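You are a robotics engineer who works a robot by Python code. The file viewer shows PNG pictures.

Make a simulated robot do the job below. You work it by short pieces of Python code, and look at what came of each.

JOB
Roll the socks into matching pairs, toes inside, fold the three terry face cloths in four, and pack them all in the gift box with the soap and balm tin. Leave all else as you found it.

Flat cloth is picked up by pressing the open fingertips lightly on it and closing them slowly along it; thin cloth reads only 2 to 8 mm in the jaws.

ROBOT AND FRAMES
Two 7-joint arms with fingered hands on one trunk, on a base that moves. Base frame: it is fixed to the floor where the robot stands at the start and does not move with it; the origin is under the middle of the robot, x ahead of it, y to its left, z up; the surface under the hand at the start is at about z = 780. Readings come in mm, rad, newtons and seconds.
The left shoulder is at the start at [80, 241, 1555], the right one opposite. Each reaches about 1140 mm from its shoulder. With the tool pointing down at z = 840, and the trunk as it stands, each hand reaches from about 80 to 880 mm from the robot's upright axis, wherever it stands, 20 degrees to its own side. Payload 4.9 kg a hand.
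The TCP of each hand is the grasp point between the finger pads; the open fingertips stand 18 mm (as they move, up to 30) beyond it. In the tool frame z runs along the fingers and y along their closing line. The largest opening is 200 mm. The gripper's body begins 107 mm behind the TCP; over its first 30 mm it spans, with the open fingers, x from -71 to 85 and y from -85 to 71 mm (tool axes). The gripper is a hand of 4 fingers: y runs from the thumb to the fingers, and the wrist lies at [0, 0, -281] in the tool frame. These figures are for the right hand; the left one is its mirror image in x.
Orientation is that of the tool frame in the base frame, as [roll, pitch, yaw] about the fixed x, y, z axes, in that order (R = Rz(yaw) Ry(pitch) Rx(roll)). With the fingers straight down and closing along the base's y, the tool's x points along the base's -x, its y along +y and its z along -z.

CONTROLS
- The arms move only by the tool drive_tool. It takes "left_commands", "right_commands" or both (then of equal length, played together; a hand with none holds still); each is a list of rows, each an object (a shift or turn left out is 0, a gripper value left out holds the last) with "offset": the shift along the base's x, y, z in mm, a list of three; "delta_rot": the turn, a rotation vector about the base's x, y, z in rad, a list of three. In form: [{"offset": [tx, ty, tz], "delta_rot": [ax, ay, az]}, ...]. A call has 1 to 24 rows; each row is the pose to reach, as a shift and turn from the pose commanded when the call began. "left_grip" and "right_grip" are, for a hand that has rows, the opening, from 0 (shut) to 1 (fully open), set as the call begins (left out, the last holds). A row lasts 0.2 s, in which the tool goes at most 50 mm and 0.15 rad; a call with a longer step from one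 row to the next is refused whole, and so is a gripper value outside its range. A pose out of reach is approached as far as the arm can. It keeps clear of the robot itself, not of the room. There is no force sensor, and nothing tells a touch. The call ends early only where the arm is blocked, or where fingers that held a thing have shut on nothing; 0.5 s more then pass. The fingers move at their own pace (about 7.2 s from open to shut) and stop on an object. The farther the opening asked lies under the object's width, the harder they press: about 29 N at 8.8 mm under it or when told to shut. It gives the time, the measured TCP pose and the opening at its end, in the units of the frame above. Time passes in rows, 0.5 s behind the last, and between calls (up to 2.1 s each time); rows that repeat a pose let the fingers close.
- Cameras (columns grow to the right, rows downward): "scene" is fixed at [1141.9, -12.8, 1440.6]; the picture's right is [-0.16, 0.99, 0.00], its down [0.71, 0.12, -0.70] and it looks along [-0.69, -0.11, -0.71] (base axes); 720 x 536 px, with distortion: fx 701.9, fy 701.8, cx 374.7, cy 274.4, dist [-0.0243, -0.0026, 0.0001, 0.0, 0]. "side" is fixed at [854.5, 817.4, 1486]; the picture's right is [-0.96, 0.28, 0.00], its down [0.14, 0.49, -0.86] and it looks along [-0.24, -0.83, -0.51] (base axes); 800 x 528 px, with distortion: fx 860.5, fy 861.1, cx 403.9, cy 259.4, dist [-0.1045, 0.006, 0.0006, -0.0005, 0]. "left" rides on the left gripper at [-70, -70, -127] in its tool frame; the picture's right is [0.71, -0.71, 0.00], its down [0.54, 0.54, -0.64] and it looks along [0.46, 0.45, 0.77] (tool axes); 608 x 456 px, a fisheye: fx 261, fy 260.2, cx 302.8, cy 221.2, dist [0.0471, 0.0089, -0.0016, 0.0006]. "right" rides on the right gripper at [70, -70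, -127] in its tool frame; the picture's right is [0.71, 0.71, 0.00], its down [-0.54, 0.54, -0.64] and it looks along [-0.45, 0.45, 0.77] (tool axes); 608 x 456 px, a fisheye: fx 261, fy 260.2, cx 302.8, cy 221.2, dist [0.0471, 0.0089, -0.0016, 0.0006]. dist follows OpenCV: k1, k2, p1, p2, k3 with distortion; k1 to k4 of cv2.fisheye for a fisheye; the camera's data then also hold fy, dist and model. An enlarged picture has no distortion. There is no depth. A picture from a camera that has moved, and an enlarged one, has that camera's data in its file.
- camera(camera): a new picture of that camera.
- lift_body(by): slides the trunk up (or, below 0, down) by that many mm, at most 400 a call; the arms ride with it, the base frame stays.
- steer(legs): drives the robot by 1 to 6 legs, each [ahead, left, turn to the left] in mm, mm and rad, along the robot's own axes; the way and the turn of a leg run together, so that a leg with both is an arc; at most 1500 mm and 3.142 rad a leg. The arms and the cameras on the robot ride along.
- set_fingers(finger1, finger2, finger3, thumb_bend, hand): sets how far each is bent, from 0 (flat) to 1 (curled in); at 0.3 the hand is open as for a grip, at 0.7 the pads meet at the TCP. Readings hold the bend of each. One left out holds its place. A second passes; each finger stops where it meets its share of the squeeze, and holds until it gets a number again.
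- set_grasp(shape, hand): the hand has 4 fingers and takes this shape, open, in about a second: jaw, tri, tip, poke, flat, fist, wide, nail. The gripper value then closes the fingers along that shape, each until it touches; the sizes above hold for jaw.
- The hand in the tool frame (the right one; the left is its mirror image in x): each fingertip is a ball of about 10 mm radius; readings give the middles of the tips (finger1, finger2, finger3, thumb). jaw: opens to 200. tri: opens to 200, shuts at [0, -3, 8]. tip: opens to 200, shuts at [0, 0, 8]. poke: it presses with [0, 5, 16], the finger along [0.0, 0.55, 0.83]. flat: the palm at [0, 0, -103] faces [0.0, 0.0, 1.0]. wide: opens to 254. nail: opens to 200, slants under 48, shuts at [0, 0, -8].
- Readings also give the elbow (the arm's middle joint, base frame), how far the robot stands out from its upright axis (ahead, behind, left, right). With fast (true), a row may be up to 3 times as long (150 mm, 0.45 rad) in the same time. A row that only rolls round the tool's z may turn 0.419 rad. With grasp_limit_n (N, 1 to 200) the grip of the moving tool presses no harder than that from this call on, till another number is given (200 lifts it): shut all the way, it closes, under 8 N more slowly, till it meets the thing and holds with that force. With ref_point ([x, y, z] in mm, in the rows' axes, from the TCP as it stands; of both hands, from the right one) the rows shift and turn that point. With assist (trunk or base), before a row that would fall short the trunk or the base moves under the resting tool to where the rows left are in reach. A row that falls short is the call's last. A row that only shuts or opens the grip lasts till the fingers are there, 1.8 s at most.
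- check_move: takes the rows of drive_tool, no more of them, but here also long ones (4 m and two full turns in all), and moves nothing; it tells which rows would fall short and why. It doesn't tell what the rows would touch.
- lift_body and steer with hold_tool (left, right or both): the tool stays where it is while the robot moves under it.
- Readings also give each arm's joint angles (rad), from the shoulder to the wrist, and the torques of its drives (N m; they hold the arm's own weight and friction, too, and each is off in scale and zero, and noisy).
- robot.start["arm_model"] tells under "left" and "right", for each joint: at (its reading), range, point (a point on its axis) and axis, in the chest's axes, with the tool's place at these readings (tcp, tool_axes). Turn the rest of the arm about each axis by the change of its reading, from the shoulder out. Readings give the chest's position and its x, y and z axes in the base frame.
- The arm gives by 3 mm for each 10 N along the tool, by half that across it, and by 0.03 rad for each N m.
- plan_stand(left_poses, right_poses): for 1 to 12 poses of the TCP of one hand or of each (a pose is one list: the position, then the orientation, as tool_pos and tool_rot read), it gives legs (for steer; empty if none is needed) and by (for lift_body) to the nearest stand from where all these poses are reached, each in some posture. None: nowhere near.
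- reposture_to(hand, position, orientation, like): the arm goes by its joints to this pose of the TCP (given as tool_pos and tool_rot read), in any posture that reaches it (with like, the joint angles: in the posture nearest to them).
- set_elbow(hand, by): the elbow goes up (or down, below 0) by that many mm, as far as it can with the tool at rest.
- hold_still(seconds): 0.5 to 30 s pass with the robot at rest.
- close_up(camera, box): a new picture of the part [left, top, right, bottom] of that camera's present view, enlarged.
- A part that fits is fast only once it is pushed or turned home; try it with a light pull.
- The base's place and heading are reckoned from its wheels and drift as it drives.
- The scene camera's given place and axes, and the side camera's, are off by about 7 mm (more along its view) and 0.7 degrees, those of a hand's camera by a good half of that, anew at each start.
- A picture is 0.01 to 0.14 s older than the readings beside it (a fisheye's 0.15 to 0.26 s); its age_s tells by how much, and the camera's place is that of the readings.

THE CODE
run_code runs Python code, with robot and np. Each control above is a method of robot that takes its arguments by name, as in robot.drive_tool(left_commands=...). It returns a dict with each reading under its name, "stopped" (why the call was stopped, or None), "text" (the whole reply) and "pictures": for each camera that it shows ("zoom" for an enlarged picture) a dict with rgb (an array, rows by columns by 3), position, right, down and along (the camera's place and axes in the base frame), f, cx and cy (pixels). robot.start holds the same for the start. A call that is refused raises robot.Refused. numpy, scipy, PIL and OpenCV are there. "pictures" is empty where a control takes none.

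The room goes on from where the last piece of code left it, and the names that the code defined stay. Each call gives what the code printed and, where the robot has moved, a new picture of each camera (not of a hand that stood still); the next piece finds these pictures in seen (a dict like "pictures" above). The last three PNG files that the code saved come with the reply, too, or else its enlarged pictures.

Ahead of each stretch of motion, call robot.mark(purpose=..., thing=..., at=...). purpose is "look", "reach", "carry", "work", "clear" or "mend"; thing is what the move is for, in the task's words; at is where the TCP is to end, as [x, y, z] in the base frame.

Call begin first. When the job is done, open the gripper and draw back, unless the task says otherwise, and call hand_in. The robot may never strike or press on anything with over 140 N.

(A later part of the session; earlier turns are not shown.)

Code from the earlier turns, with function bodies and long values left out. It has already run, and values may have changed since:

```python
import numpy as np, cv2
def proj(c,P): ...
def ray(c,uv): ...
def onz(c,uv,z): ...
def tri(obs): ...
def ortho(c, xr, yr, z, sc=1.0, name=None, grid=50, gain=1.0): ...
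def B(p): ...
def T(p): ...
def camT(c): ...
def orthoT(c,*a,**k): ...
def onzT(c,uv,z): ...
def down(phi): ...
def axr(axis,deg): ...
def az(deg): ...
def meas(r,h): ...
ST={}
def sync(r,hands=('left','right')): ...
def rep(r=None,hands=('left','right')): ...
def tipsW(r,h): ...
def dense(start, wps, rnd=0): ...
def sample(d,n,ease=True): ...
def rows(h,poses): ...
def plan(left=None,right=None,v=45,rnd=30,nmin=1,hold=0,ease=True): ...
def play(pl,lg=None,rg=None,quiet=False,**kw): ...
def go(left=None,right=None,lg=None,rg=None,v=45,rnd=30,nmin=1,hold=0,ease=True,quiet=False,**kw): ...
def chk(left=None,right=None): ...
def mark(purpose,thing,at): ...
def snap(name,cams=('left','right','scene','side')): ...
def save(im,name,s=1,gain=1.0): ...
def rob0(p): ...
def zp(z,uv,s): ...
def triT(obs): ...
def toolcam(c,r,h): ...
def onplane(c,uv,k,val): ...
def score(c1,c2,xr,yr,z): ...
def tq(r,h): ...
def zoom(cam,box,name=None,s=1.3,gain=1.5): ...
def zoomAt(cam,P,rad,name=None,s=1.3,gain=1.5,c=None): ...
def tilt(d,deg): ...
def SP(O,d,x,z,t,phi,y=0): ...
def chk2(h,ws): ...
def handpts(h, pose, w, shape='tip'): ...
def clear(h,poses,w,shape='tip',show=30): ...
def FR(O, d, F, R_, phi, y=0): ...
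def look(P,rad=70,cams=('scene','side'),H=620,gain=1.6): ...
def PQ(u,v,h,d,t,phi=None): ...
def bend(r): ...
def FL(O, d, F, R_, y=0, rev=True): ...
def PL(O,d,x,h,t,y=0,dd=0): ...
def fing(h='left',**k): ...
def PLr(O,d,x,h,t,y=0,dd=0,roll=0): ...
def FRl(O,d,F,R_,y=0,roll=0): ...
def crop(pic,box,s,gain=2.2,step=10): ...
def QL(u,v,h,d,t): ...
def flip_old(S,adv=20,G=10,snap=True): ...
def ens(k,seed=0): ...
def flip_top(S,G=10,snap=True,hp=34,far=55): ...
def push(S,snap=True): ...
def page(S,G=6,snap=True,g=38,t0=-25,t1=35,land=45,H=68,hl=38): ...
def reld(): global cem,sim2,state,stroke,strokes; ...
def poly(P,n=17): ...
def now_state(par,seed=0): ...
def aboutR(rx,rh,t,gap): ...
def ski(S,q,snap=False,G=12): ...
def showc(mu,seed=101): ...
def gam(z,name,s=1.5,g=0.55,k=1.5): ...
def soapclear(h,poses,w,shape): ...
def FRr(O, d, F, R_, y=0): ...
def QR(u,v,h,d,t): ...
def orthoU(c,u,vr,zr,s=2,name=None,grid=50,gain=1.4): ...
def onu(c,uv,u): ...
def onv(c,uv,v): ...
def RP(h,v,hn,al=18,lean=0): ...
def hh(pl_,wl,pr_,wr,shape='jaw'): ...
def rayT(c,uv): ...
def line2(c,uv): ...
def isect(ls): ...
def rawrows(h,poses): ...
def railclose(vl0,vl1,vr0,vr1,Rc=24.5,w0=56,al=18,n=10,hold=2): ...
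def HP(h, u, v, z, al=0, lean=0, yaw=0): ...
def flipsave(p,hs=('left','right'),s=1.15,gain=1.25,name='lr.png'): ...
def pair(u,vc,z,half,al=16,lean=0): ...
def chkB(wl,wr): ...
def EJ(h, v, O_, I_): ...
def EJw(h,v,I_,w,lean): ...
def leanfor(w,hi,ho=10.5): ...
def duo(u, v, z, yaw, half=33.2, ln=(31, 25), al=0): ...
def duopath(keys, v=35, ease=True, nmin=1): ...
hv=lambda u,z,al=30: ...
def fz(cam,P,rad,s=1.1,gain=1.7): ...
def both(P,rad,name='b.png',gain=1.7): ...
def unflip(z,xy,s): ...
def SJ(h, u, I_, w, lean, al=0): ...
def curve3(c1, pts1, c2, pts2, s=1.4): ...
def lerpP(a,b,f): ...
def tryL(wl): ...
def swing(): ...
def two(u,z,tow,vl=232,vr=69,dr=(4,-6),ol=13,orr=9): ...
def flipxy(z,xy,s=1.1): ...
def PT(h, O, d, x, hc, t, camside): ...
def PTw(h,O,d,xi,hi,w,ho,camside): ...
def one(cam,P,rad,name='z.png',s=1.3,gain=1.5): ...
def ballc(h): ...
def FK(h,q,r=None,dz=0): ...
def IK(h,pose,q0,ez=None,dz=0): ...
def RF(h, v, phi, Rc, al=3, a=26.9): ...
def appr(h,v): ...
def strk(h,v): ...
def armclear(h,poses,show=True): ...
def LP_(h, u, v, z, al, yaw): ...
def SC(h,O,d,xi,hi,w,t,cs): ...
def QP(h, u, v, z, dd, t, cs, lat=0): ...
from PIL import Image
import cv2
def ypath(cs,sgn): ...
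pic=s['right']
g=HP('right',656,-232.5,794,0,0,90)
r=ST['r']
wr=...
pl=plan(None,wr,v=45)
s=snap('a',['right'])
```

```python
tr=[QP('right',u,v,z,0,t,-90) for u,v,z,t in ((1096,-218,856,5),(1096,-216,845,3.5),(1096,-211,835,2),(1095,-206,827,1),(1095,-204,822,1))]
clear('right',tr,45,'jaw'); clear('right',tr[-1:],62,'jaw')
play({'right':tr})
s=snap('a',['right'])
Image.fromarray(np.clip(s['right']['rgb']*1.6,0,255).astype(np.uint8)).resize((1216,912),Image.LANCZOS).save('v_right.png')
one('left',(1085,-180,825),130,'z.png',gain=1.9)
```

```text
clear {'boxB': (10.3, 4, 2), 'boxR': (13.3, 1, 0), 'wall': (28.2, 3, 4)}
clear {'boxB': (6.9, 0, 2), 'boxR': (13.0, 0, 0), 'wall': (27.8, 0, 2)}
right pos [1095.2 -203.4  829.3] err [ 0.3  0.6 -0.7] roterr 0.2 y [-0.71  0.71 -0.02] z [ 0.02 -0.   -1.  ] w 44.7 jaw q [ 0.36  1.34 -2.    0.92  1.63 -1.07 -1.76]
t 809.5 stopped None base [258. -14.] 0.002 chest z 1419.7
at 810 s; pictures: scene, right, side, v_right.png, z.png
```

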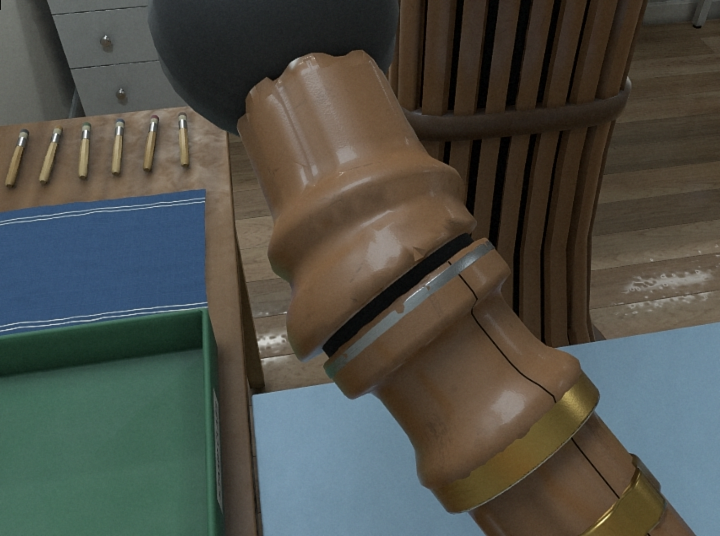

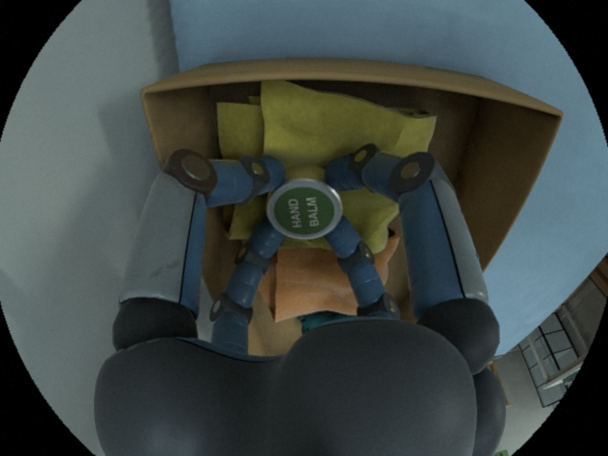

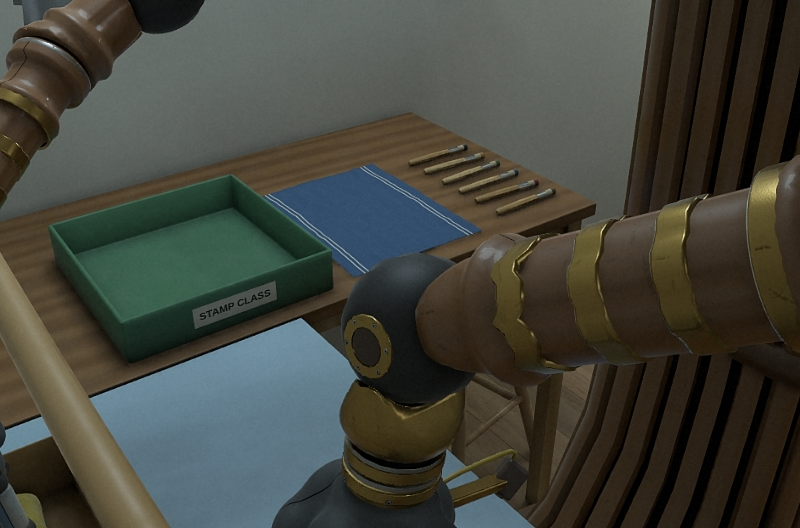

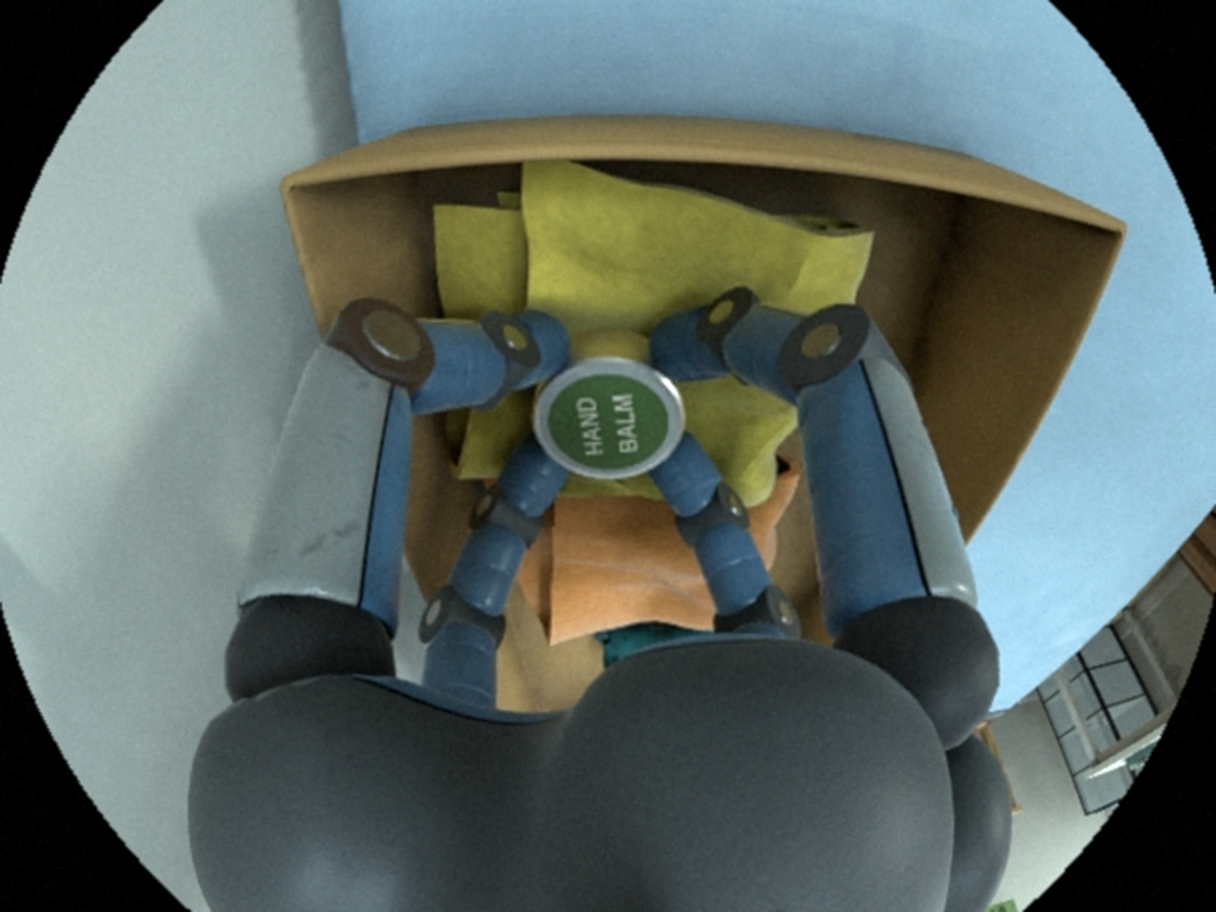

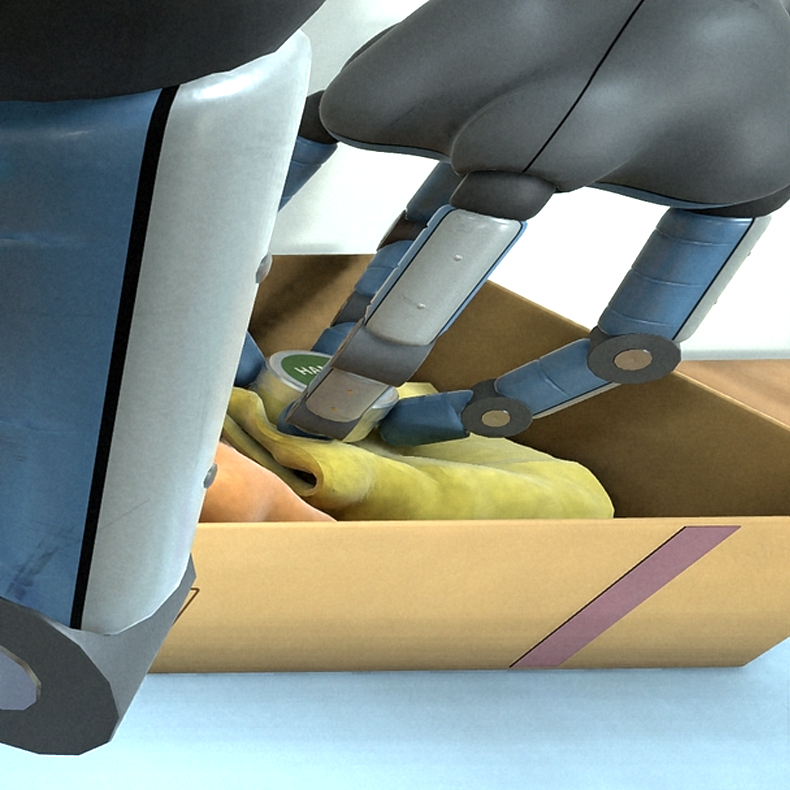

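```python
rr=[QP('right',u,v,z,0,t,-90) for u,v,z,t in ((1095,-204,822,1),(1095,-204,823,1),(1095,-204,827,1),(1095,-204,840,2),(1093,-204,862,5),(1080,-203,882,10),(1052,-200,895,13),(1025,-196,903,14))]
clear('right',rr,64,'jaw'); armclear('right',rr)
mark('clear','balm tin',(1025,-196,903))
play({'right':rr},rg=0.33)
s=snap('a',['right']); pic=s['right']
Image.fromarray(np.clip(pic['rgb']*1.6,0,255).astype(np.uint8)).resize((1216,912),Image.LANCZOS).save('v_right.png')
one('right',(1085,-205,810),90,'z.png',gain=2.0)
one('left',(1085,-180,825),130,'z2.png',gain=1.9)
```

```text
clear {'boxB': (6.7, 0, 2), 'boxR': (12.8, 0, 0), 'wall': (27.7, 2, 2)}
right arm-rail/wall (32.7, 4) ik 0 [ 0.6   1.54 -2.08  1.59  1.27 -0.95 -1.21]
right pos [1023.2 -195.4  910.7] err [ 0.1  0.6 -0.1] roterr 0.3 y [-0.69  0.71 -0.17] z [ 0.24  0.   -0.97] w 66.2 jaw q [ 0.59  1.57 -2.11  1.61  1.28 -0.91 -1.18]
t 812.2 stopped None base [258. -14.] 0.002 chest z 1419.3
at 812 s; pictures: scene, right, side, v_right.png, z.png, z2.png
```

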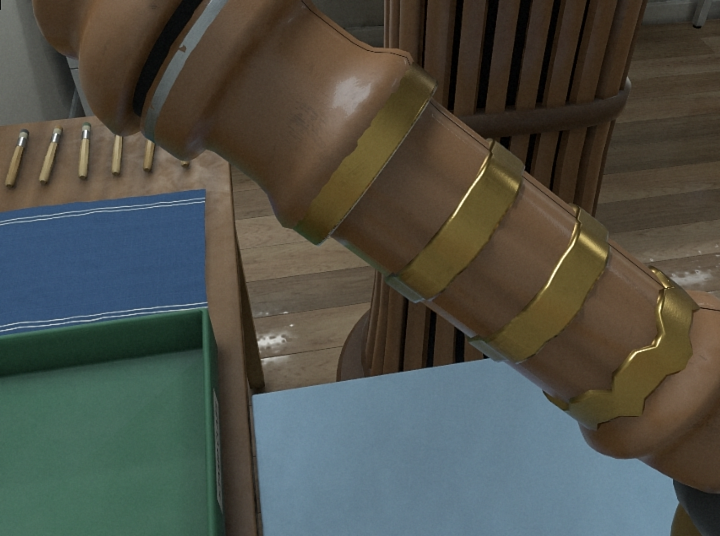

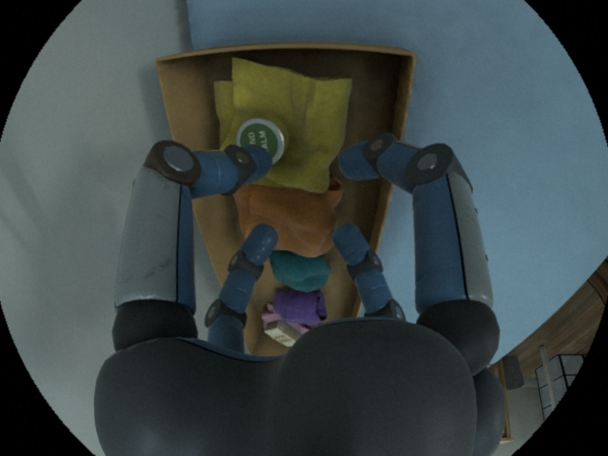

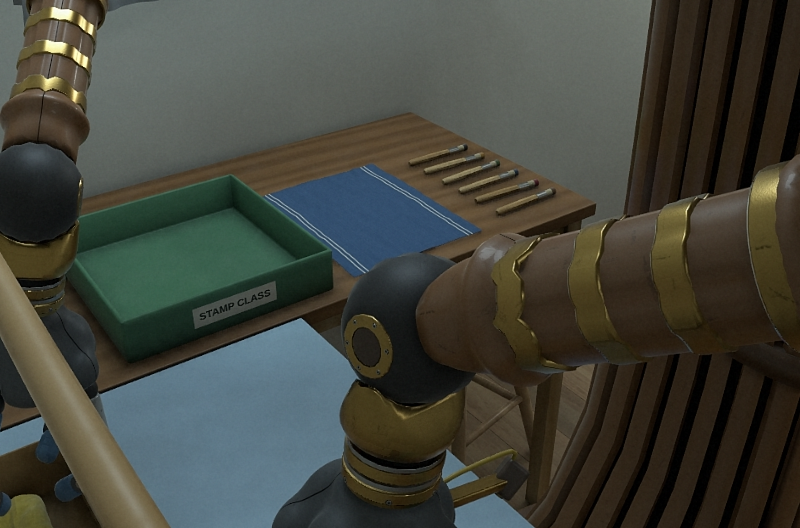

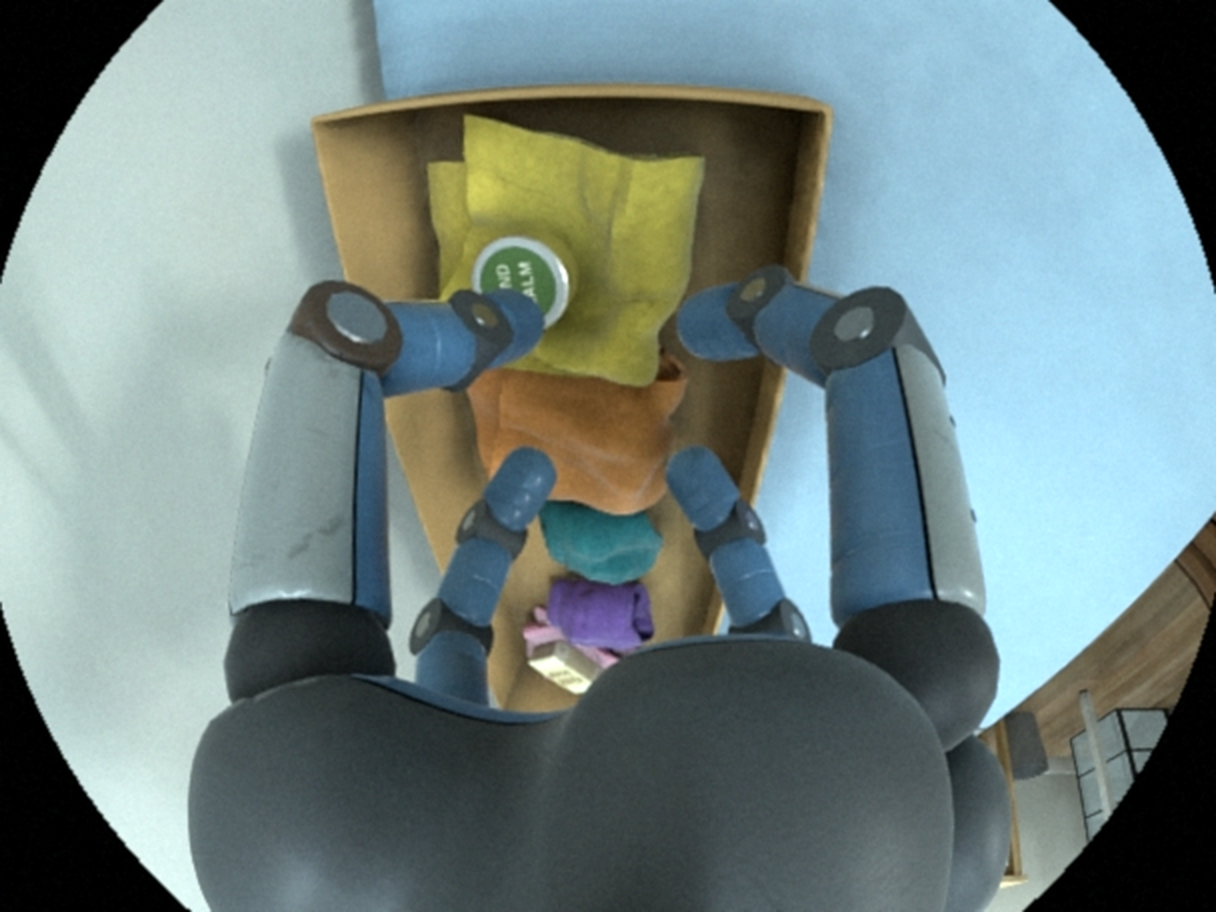

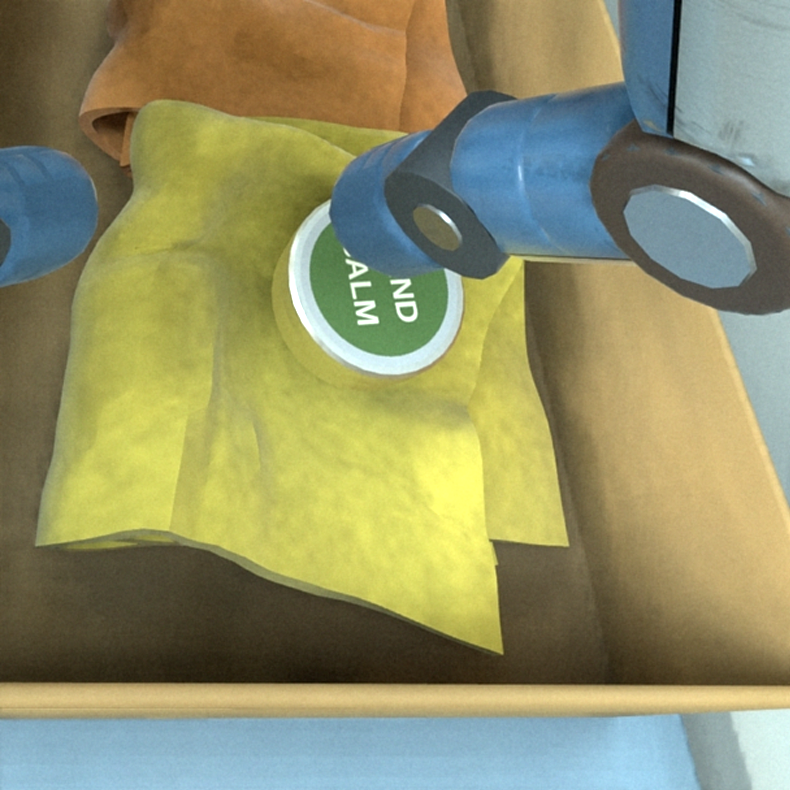

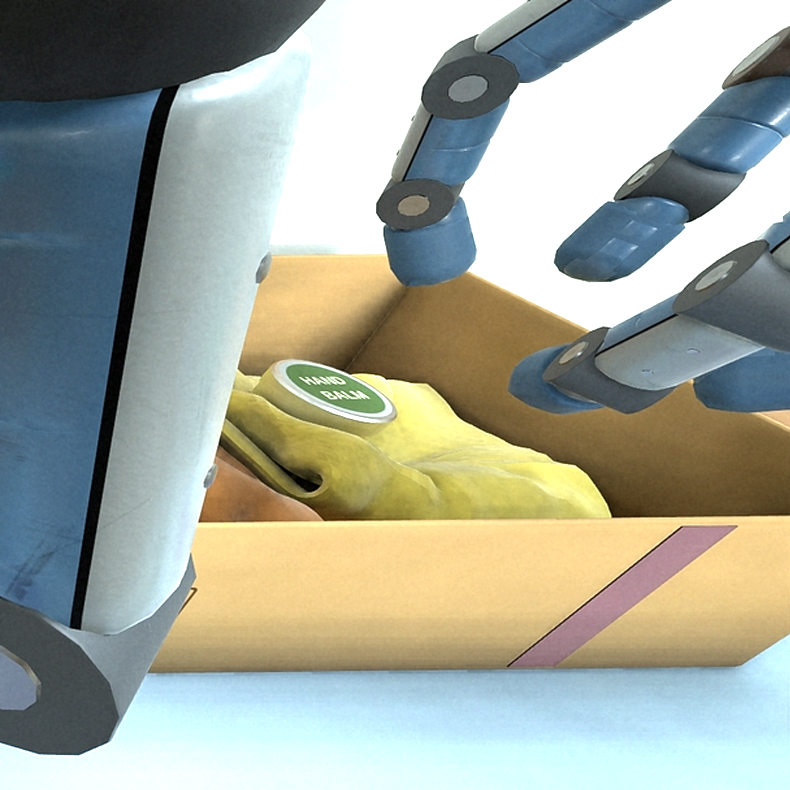

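```python
one('right',(1065,50,815),110,'z.png',gain=2.0)
one('left',(1075,150,820),120,'z2.png',gain=1.7)
one('right',(1080,-110,815),85,'z3.png',gain=2.0)
```

```text
at 812 s; pictures: z.png, z2.png, z3.png
```

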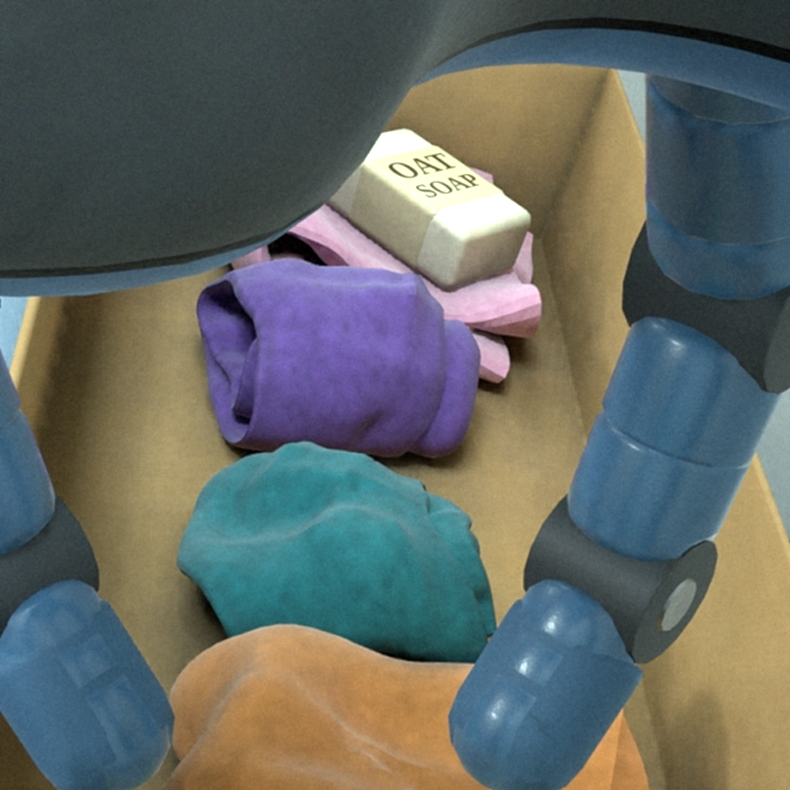

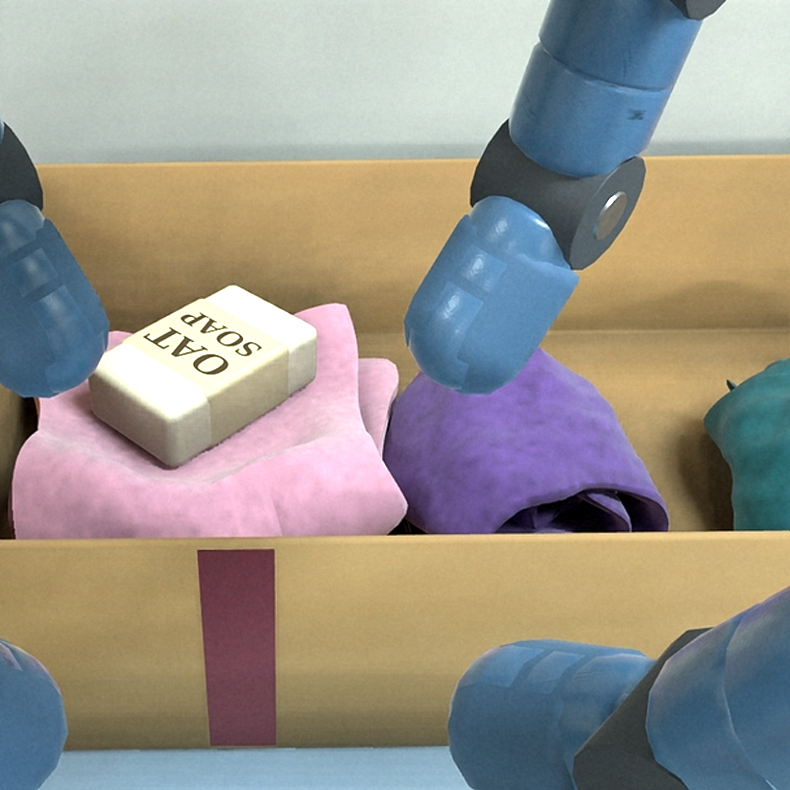

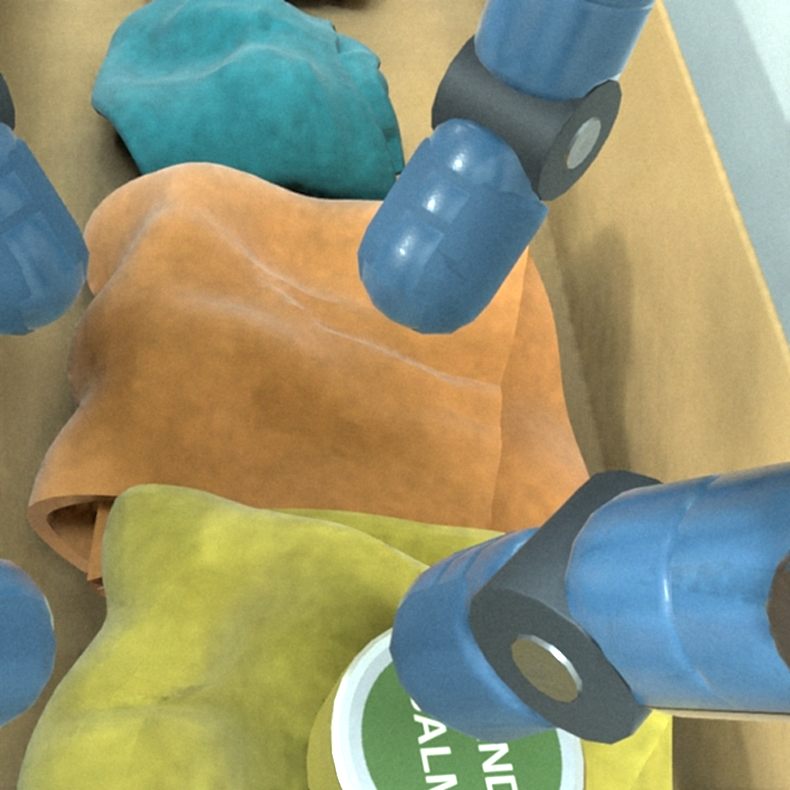

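```python
wr=[QP('right',920,-205,935,0,13,-90),QP('right',810,-240,985,0,10,-90)]
wl=[HP('left',850,185,957,11,0,0),HP('left',800,185,985,10,0,0)]
pl=plan(wl,wr,v=42)
armclear('right',pl['right']); armclear('left',pl['left']); chkB(wl,wr)
mark('clear','gift box',(810,-240,993))
play(pl,lg=0.55,rg=0.55)
s=snap('a',['right','left','scene','side'])
flipsave(s)
one('left',(1075,0,820),300,'z2.png',gain=1.6)
```

```text
right arm-rail/wall (70.2, 0) ik 0 [ 0.88  1.77 -2.1   2.25  1.18 -1.01 -0.89]
left arm-rail/wall (146.5, 0) ik 0 [ 0.85  1.74 -2.08  2.27  1.16 -1.06  0.74]
['every row is in reach']
left pos [799.7 185.2 991.9] err [ 1.1  0.2 -1. ] roterr 0.3 y [ 0.7  -0.71  0.12] z [ 0.17  0.   -0.98] w 108.4 jaw q [ 0.85  1.74 -2.08  2.28  1.15 -1.07  0.75]
right pos [ 808.5 -239.6  992.2] err [-0.1  0.4 -0.7] roterr 0.2 y [-0.7   0.71 -0.12] z [ 0.18  0.   -0.98] w 109.8 jaw q [ 0.88  1.77 -2.1   2.26  1.17 -1.02 -0.87]
t 814.1 stopped None base [258. -14.] 0.002 chest z 1419.6
at 814 s; pictures: scene, right, left, side, lr.png, z2.png
```

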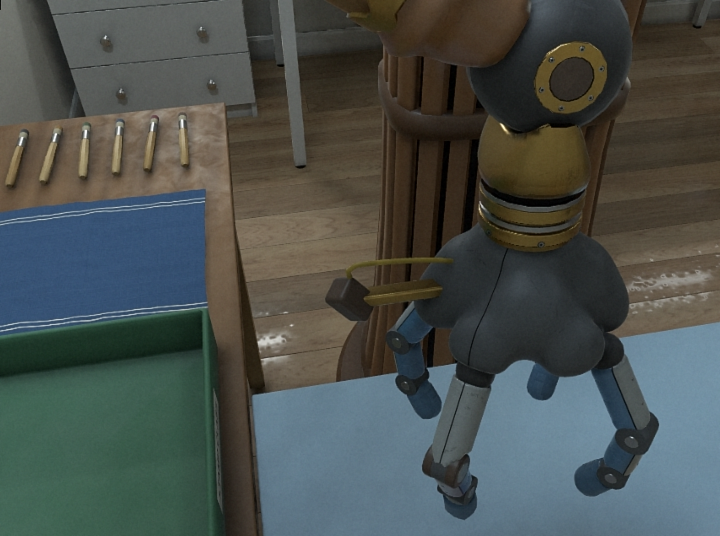

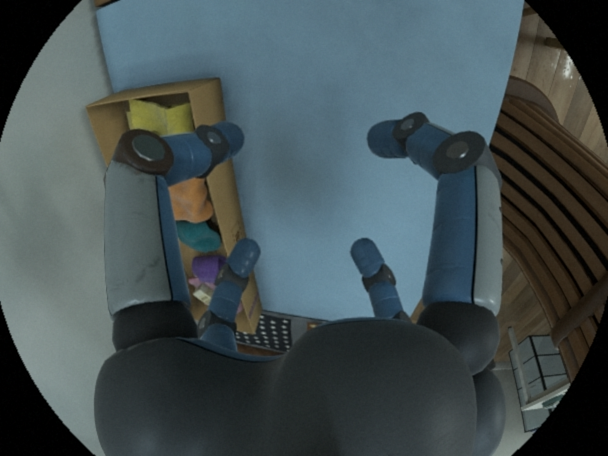

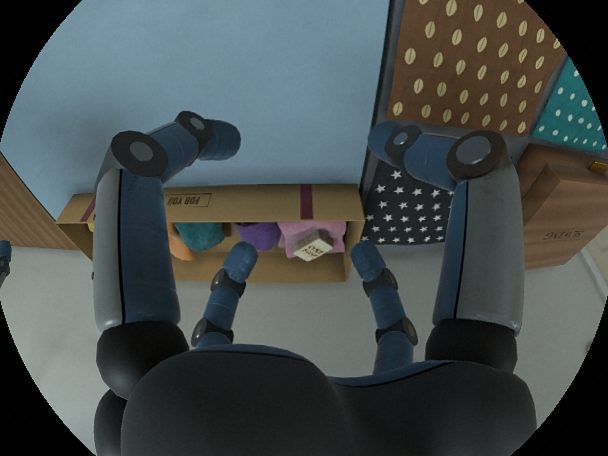

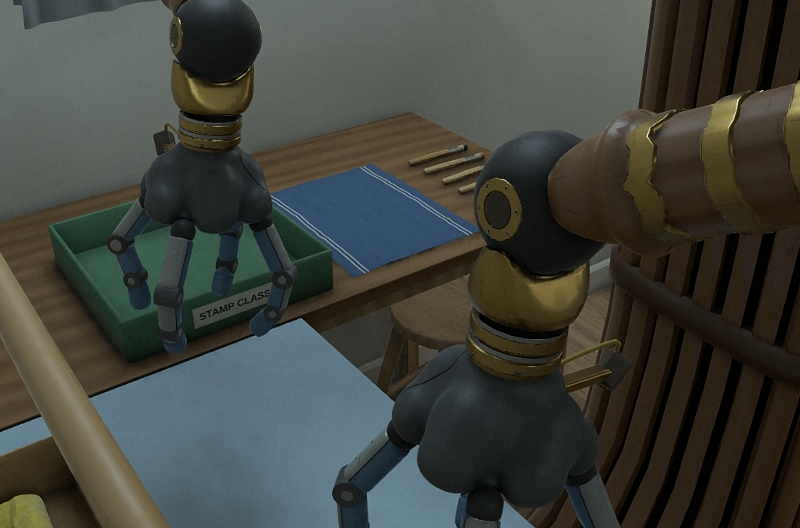

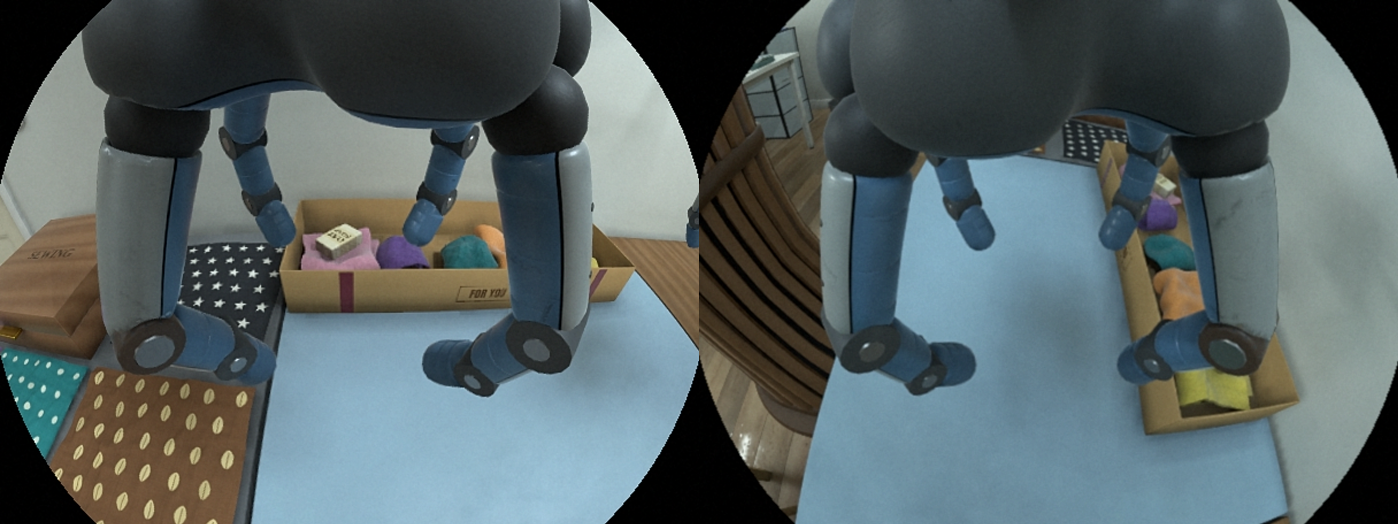

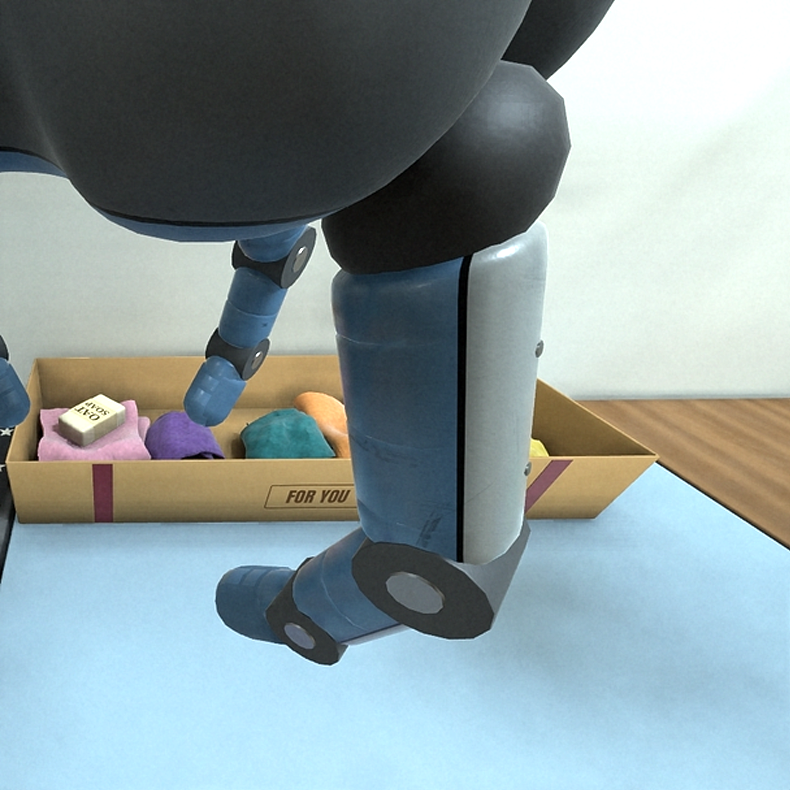

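```python
p0s=robot.start['pictures']
rowsI=[]
for k in ('scene','side'):
    a=p0s[k]['rgb']; b=s[k]['rgb']
    im=np.hstack([a,b]); rowsI.append(cv2.resize(im,(1440,int(im.shape[0]*1440/im.shape[1]))))
Image.fromarray(np.clip(np.vstack(rowsI)*1.3,0,255).astype(np.uint8)).save('cmp.png')
one('right',(1090,-195,825),90,'z.png',gain=1.8)
```

```text
at 814 s; pictures: cmp.png, z.png
```

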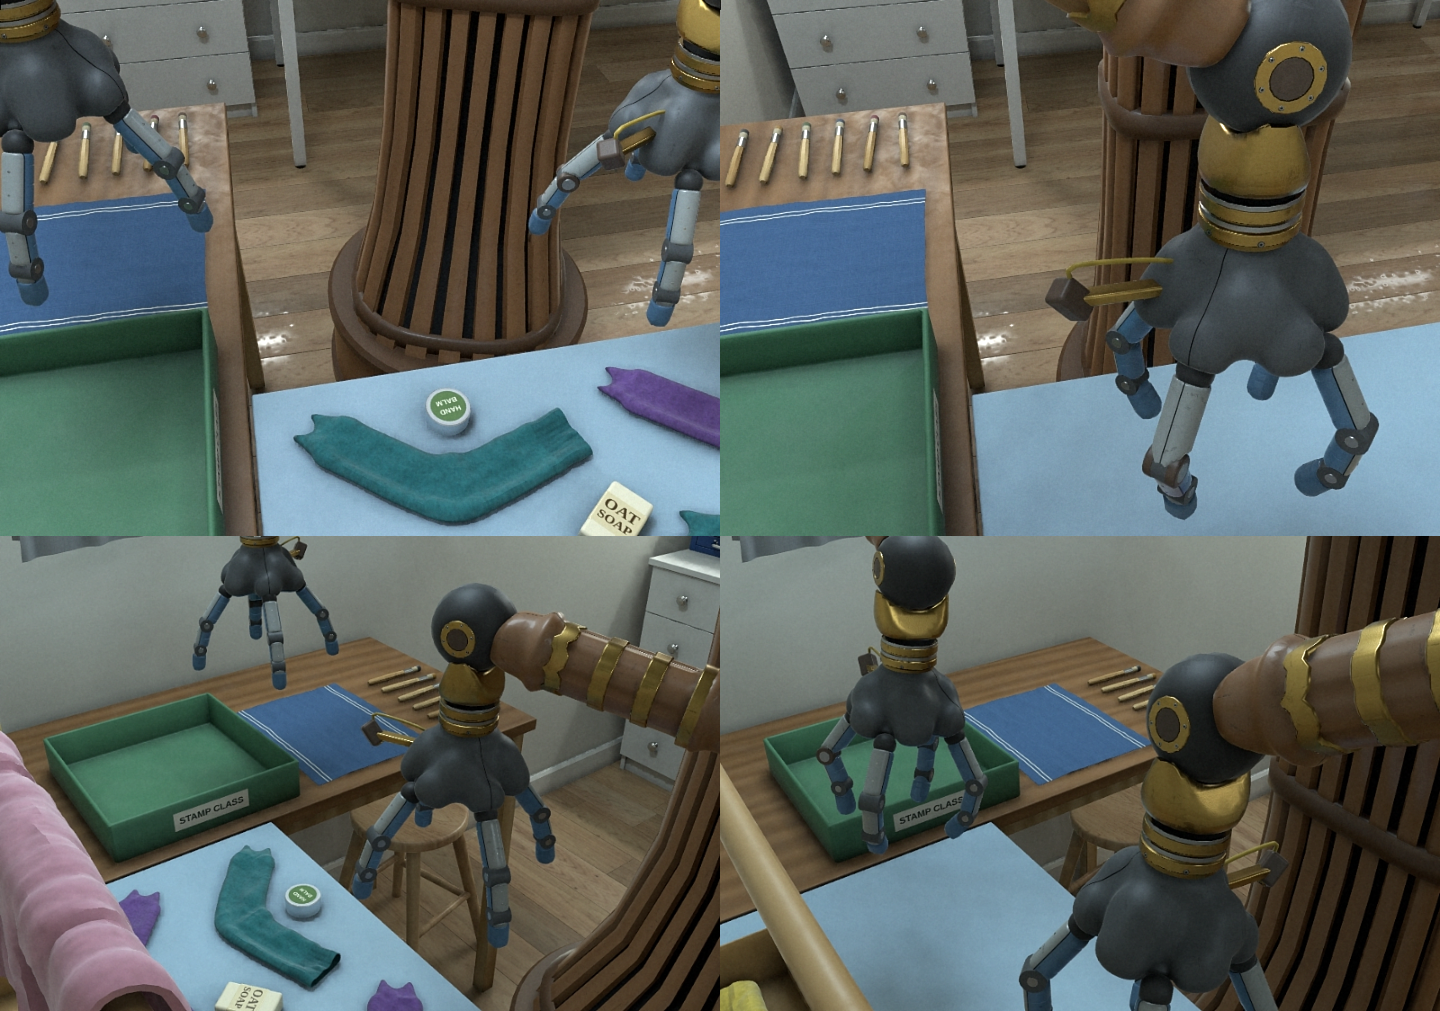

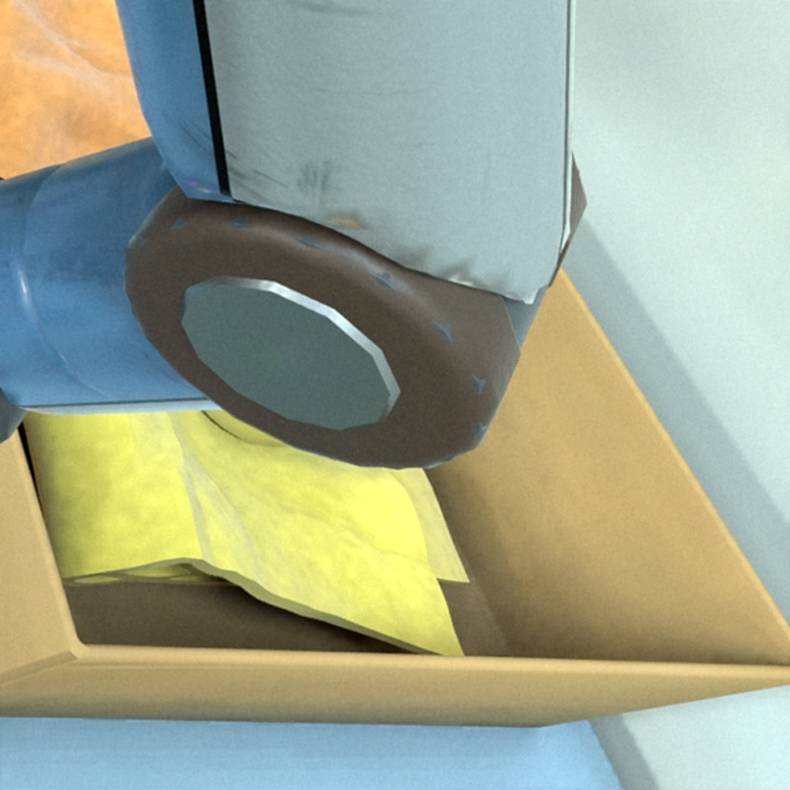

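Request:
hand_in()

```text
Handed in.
```

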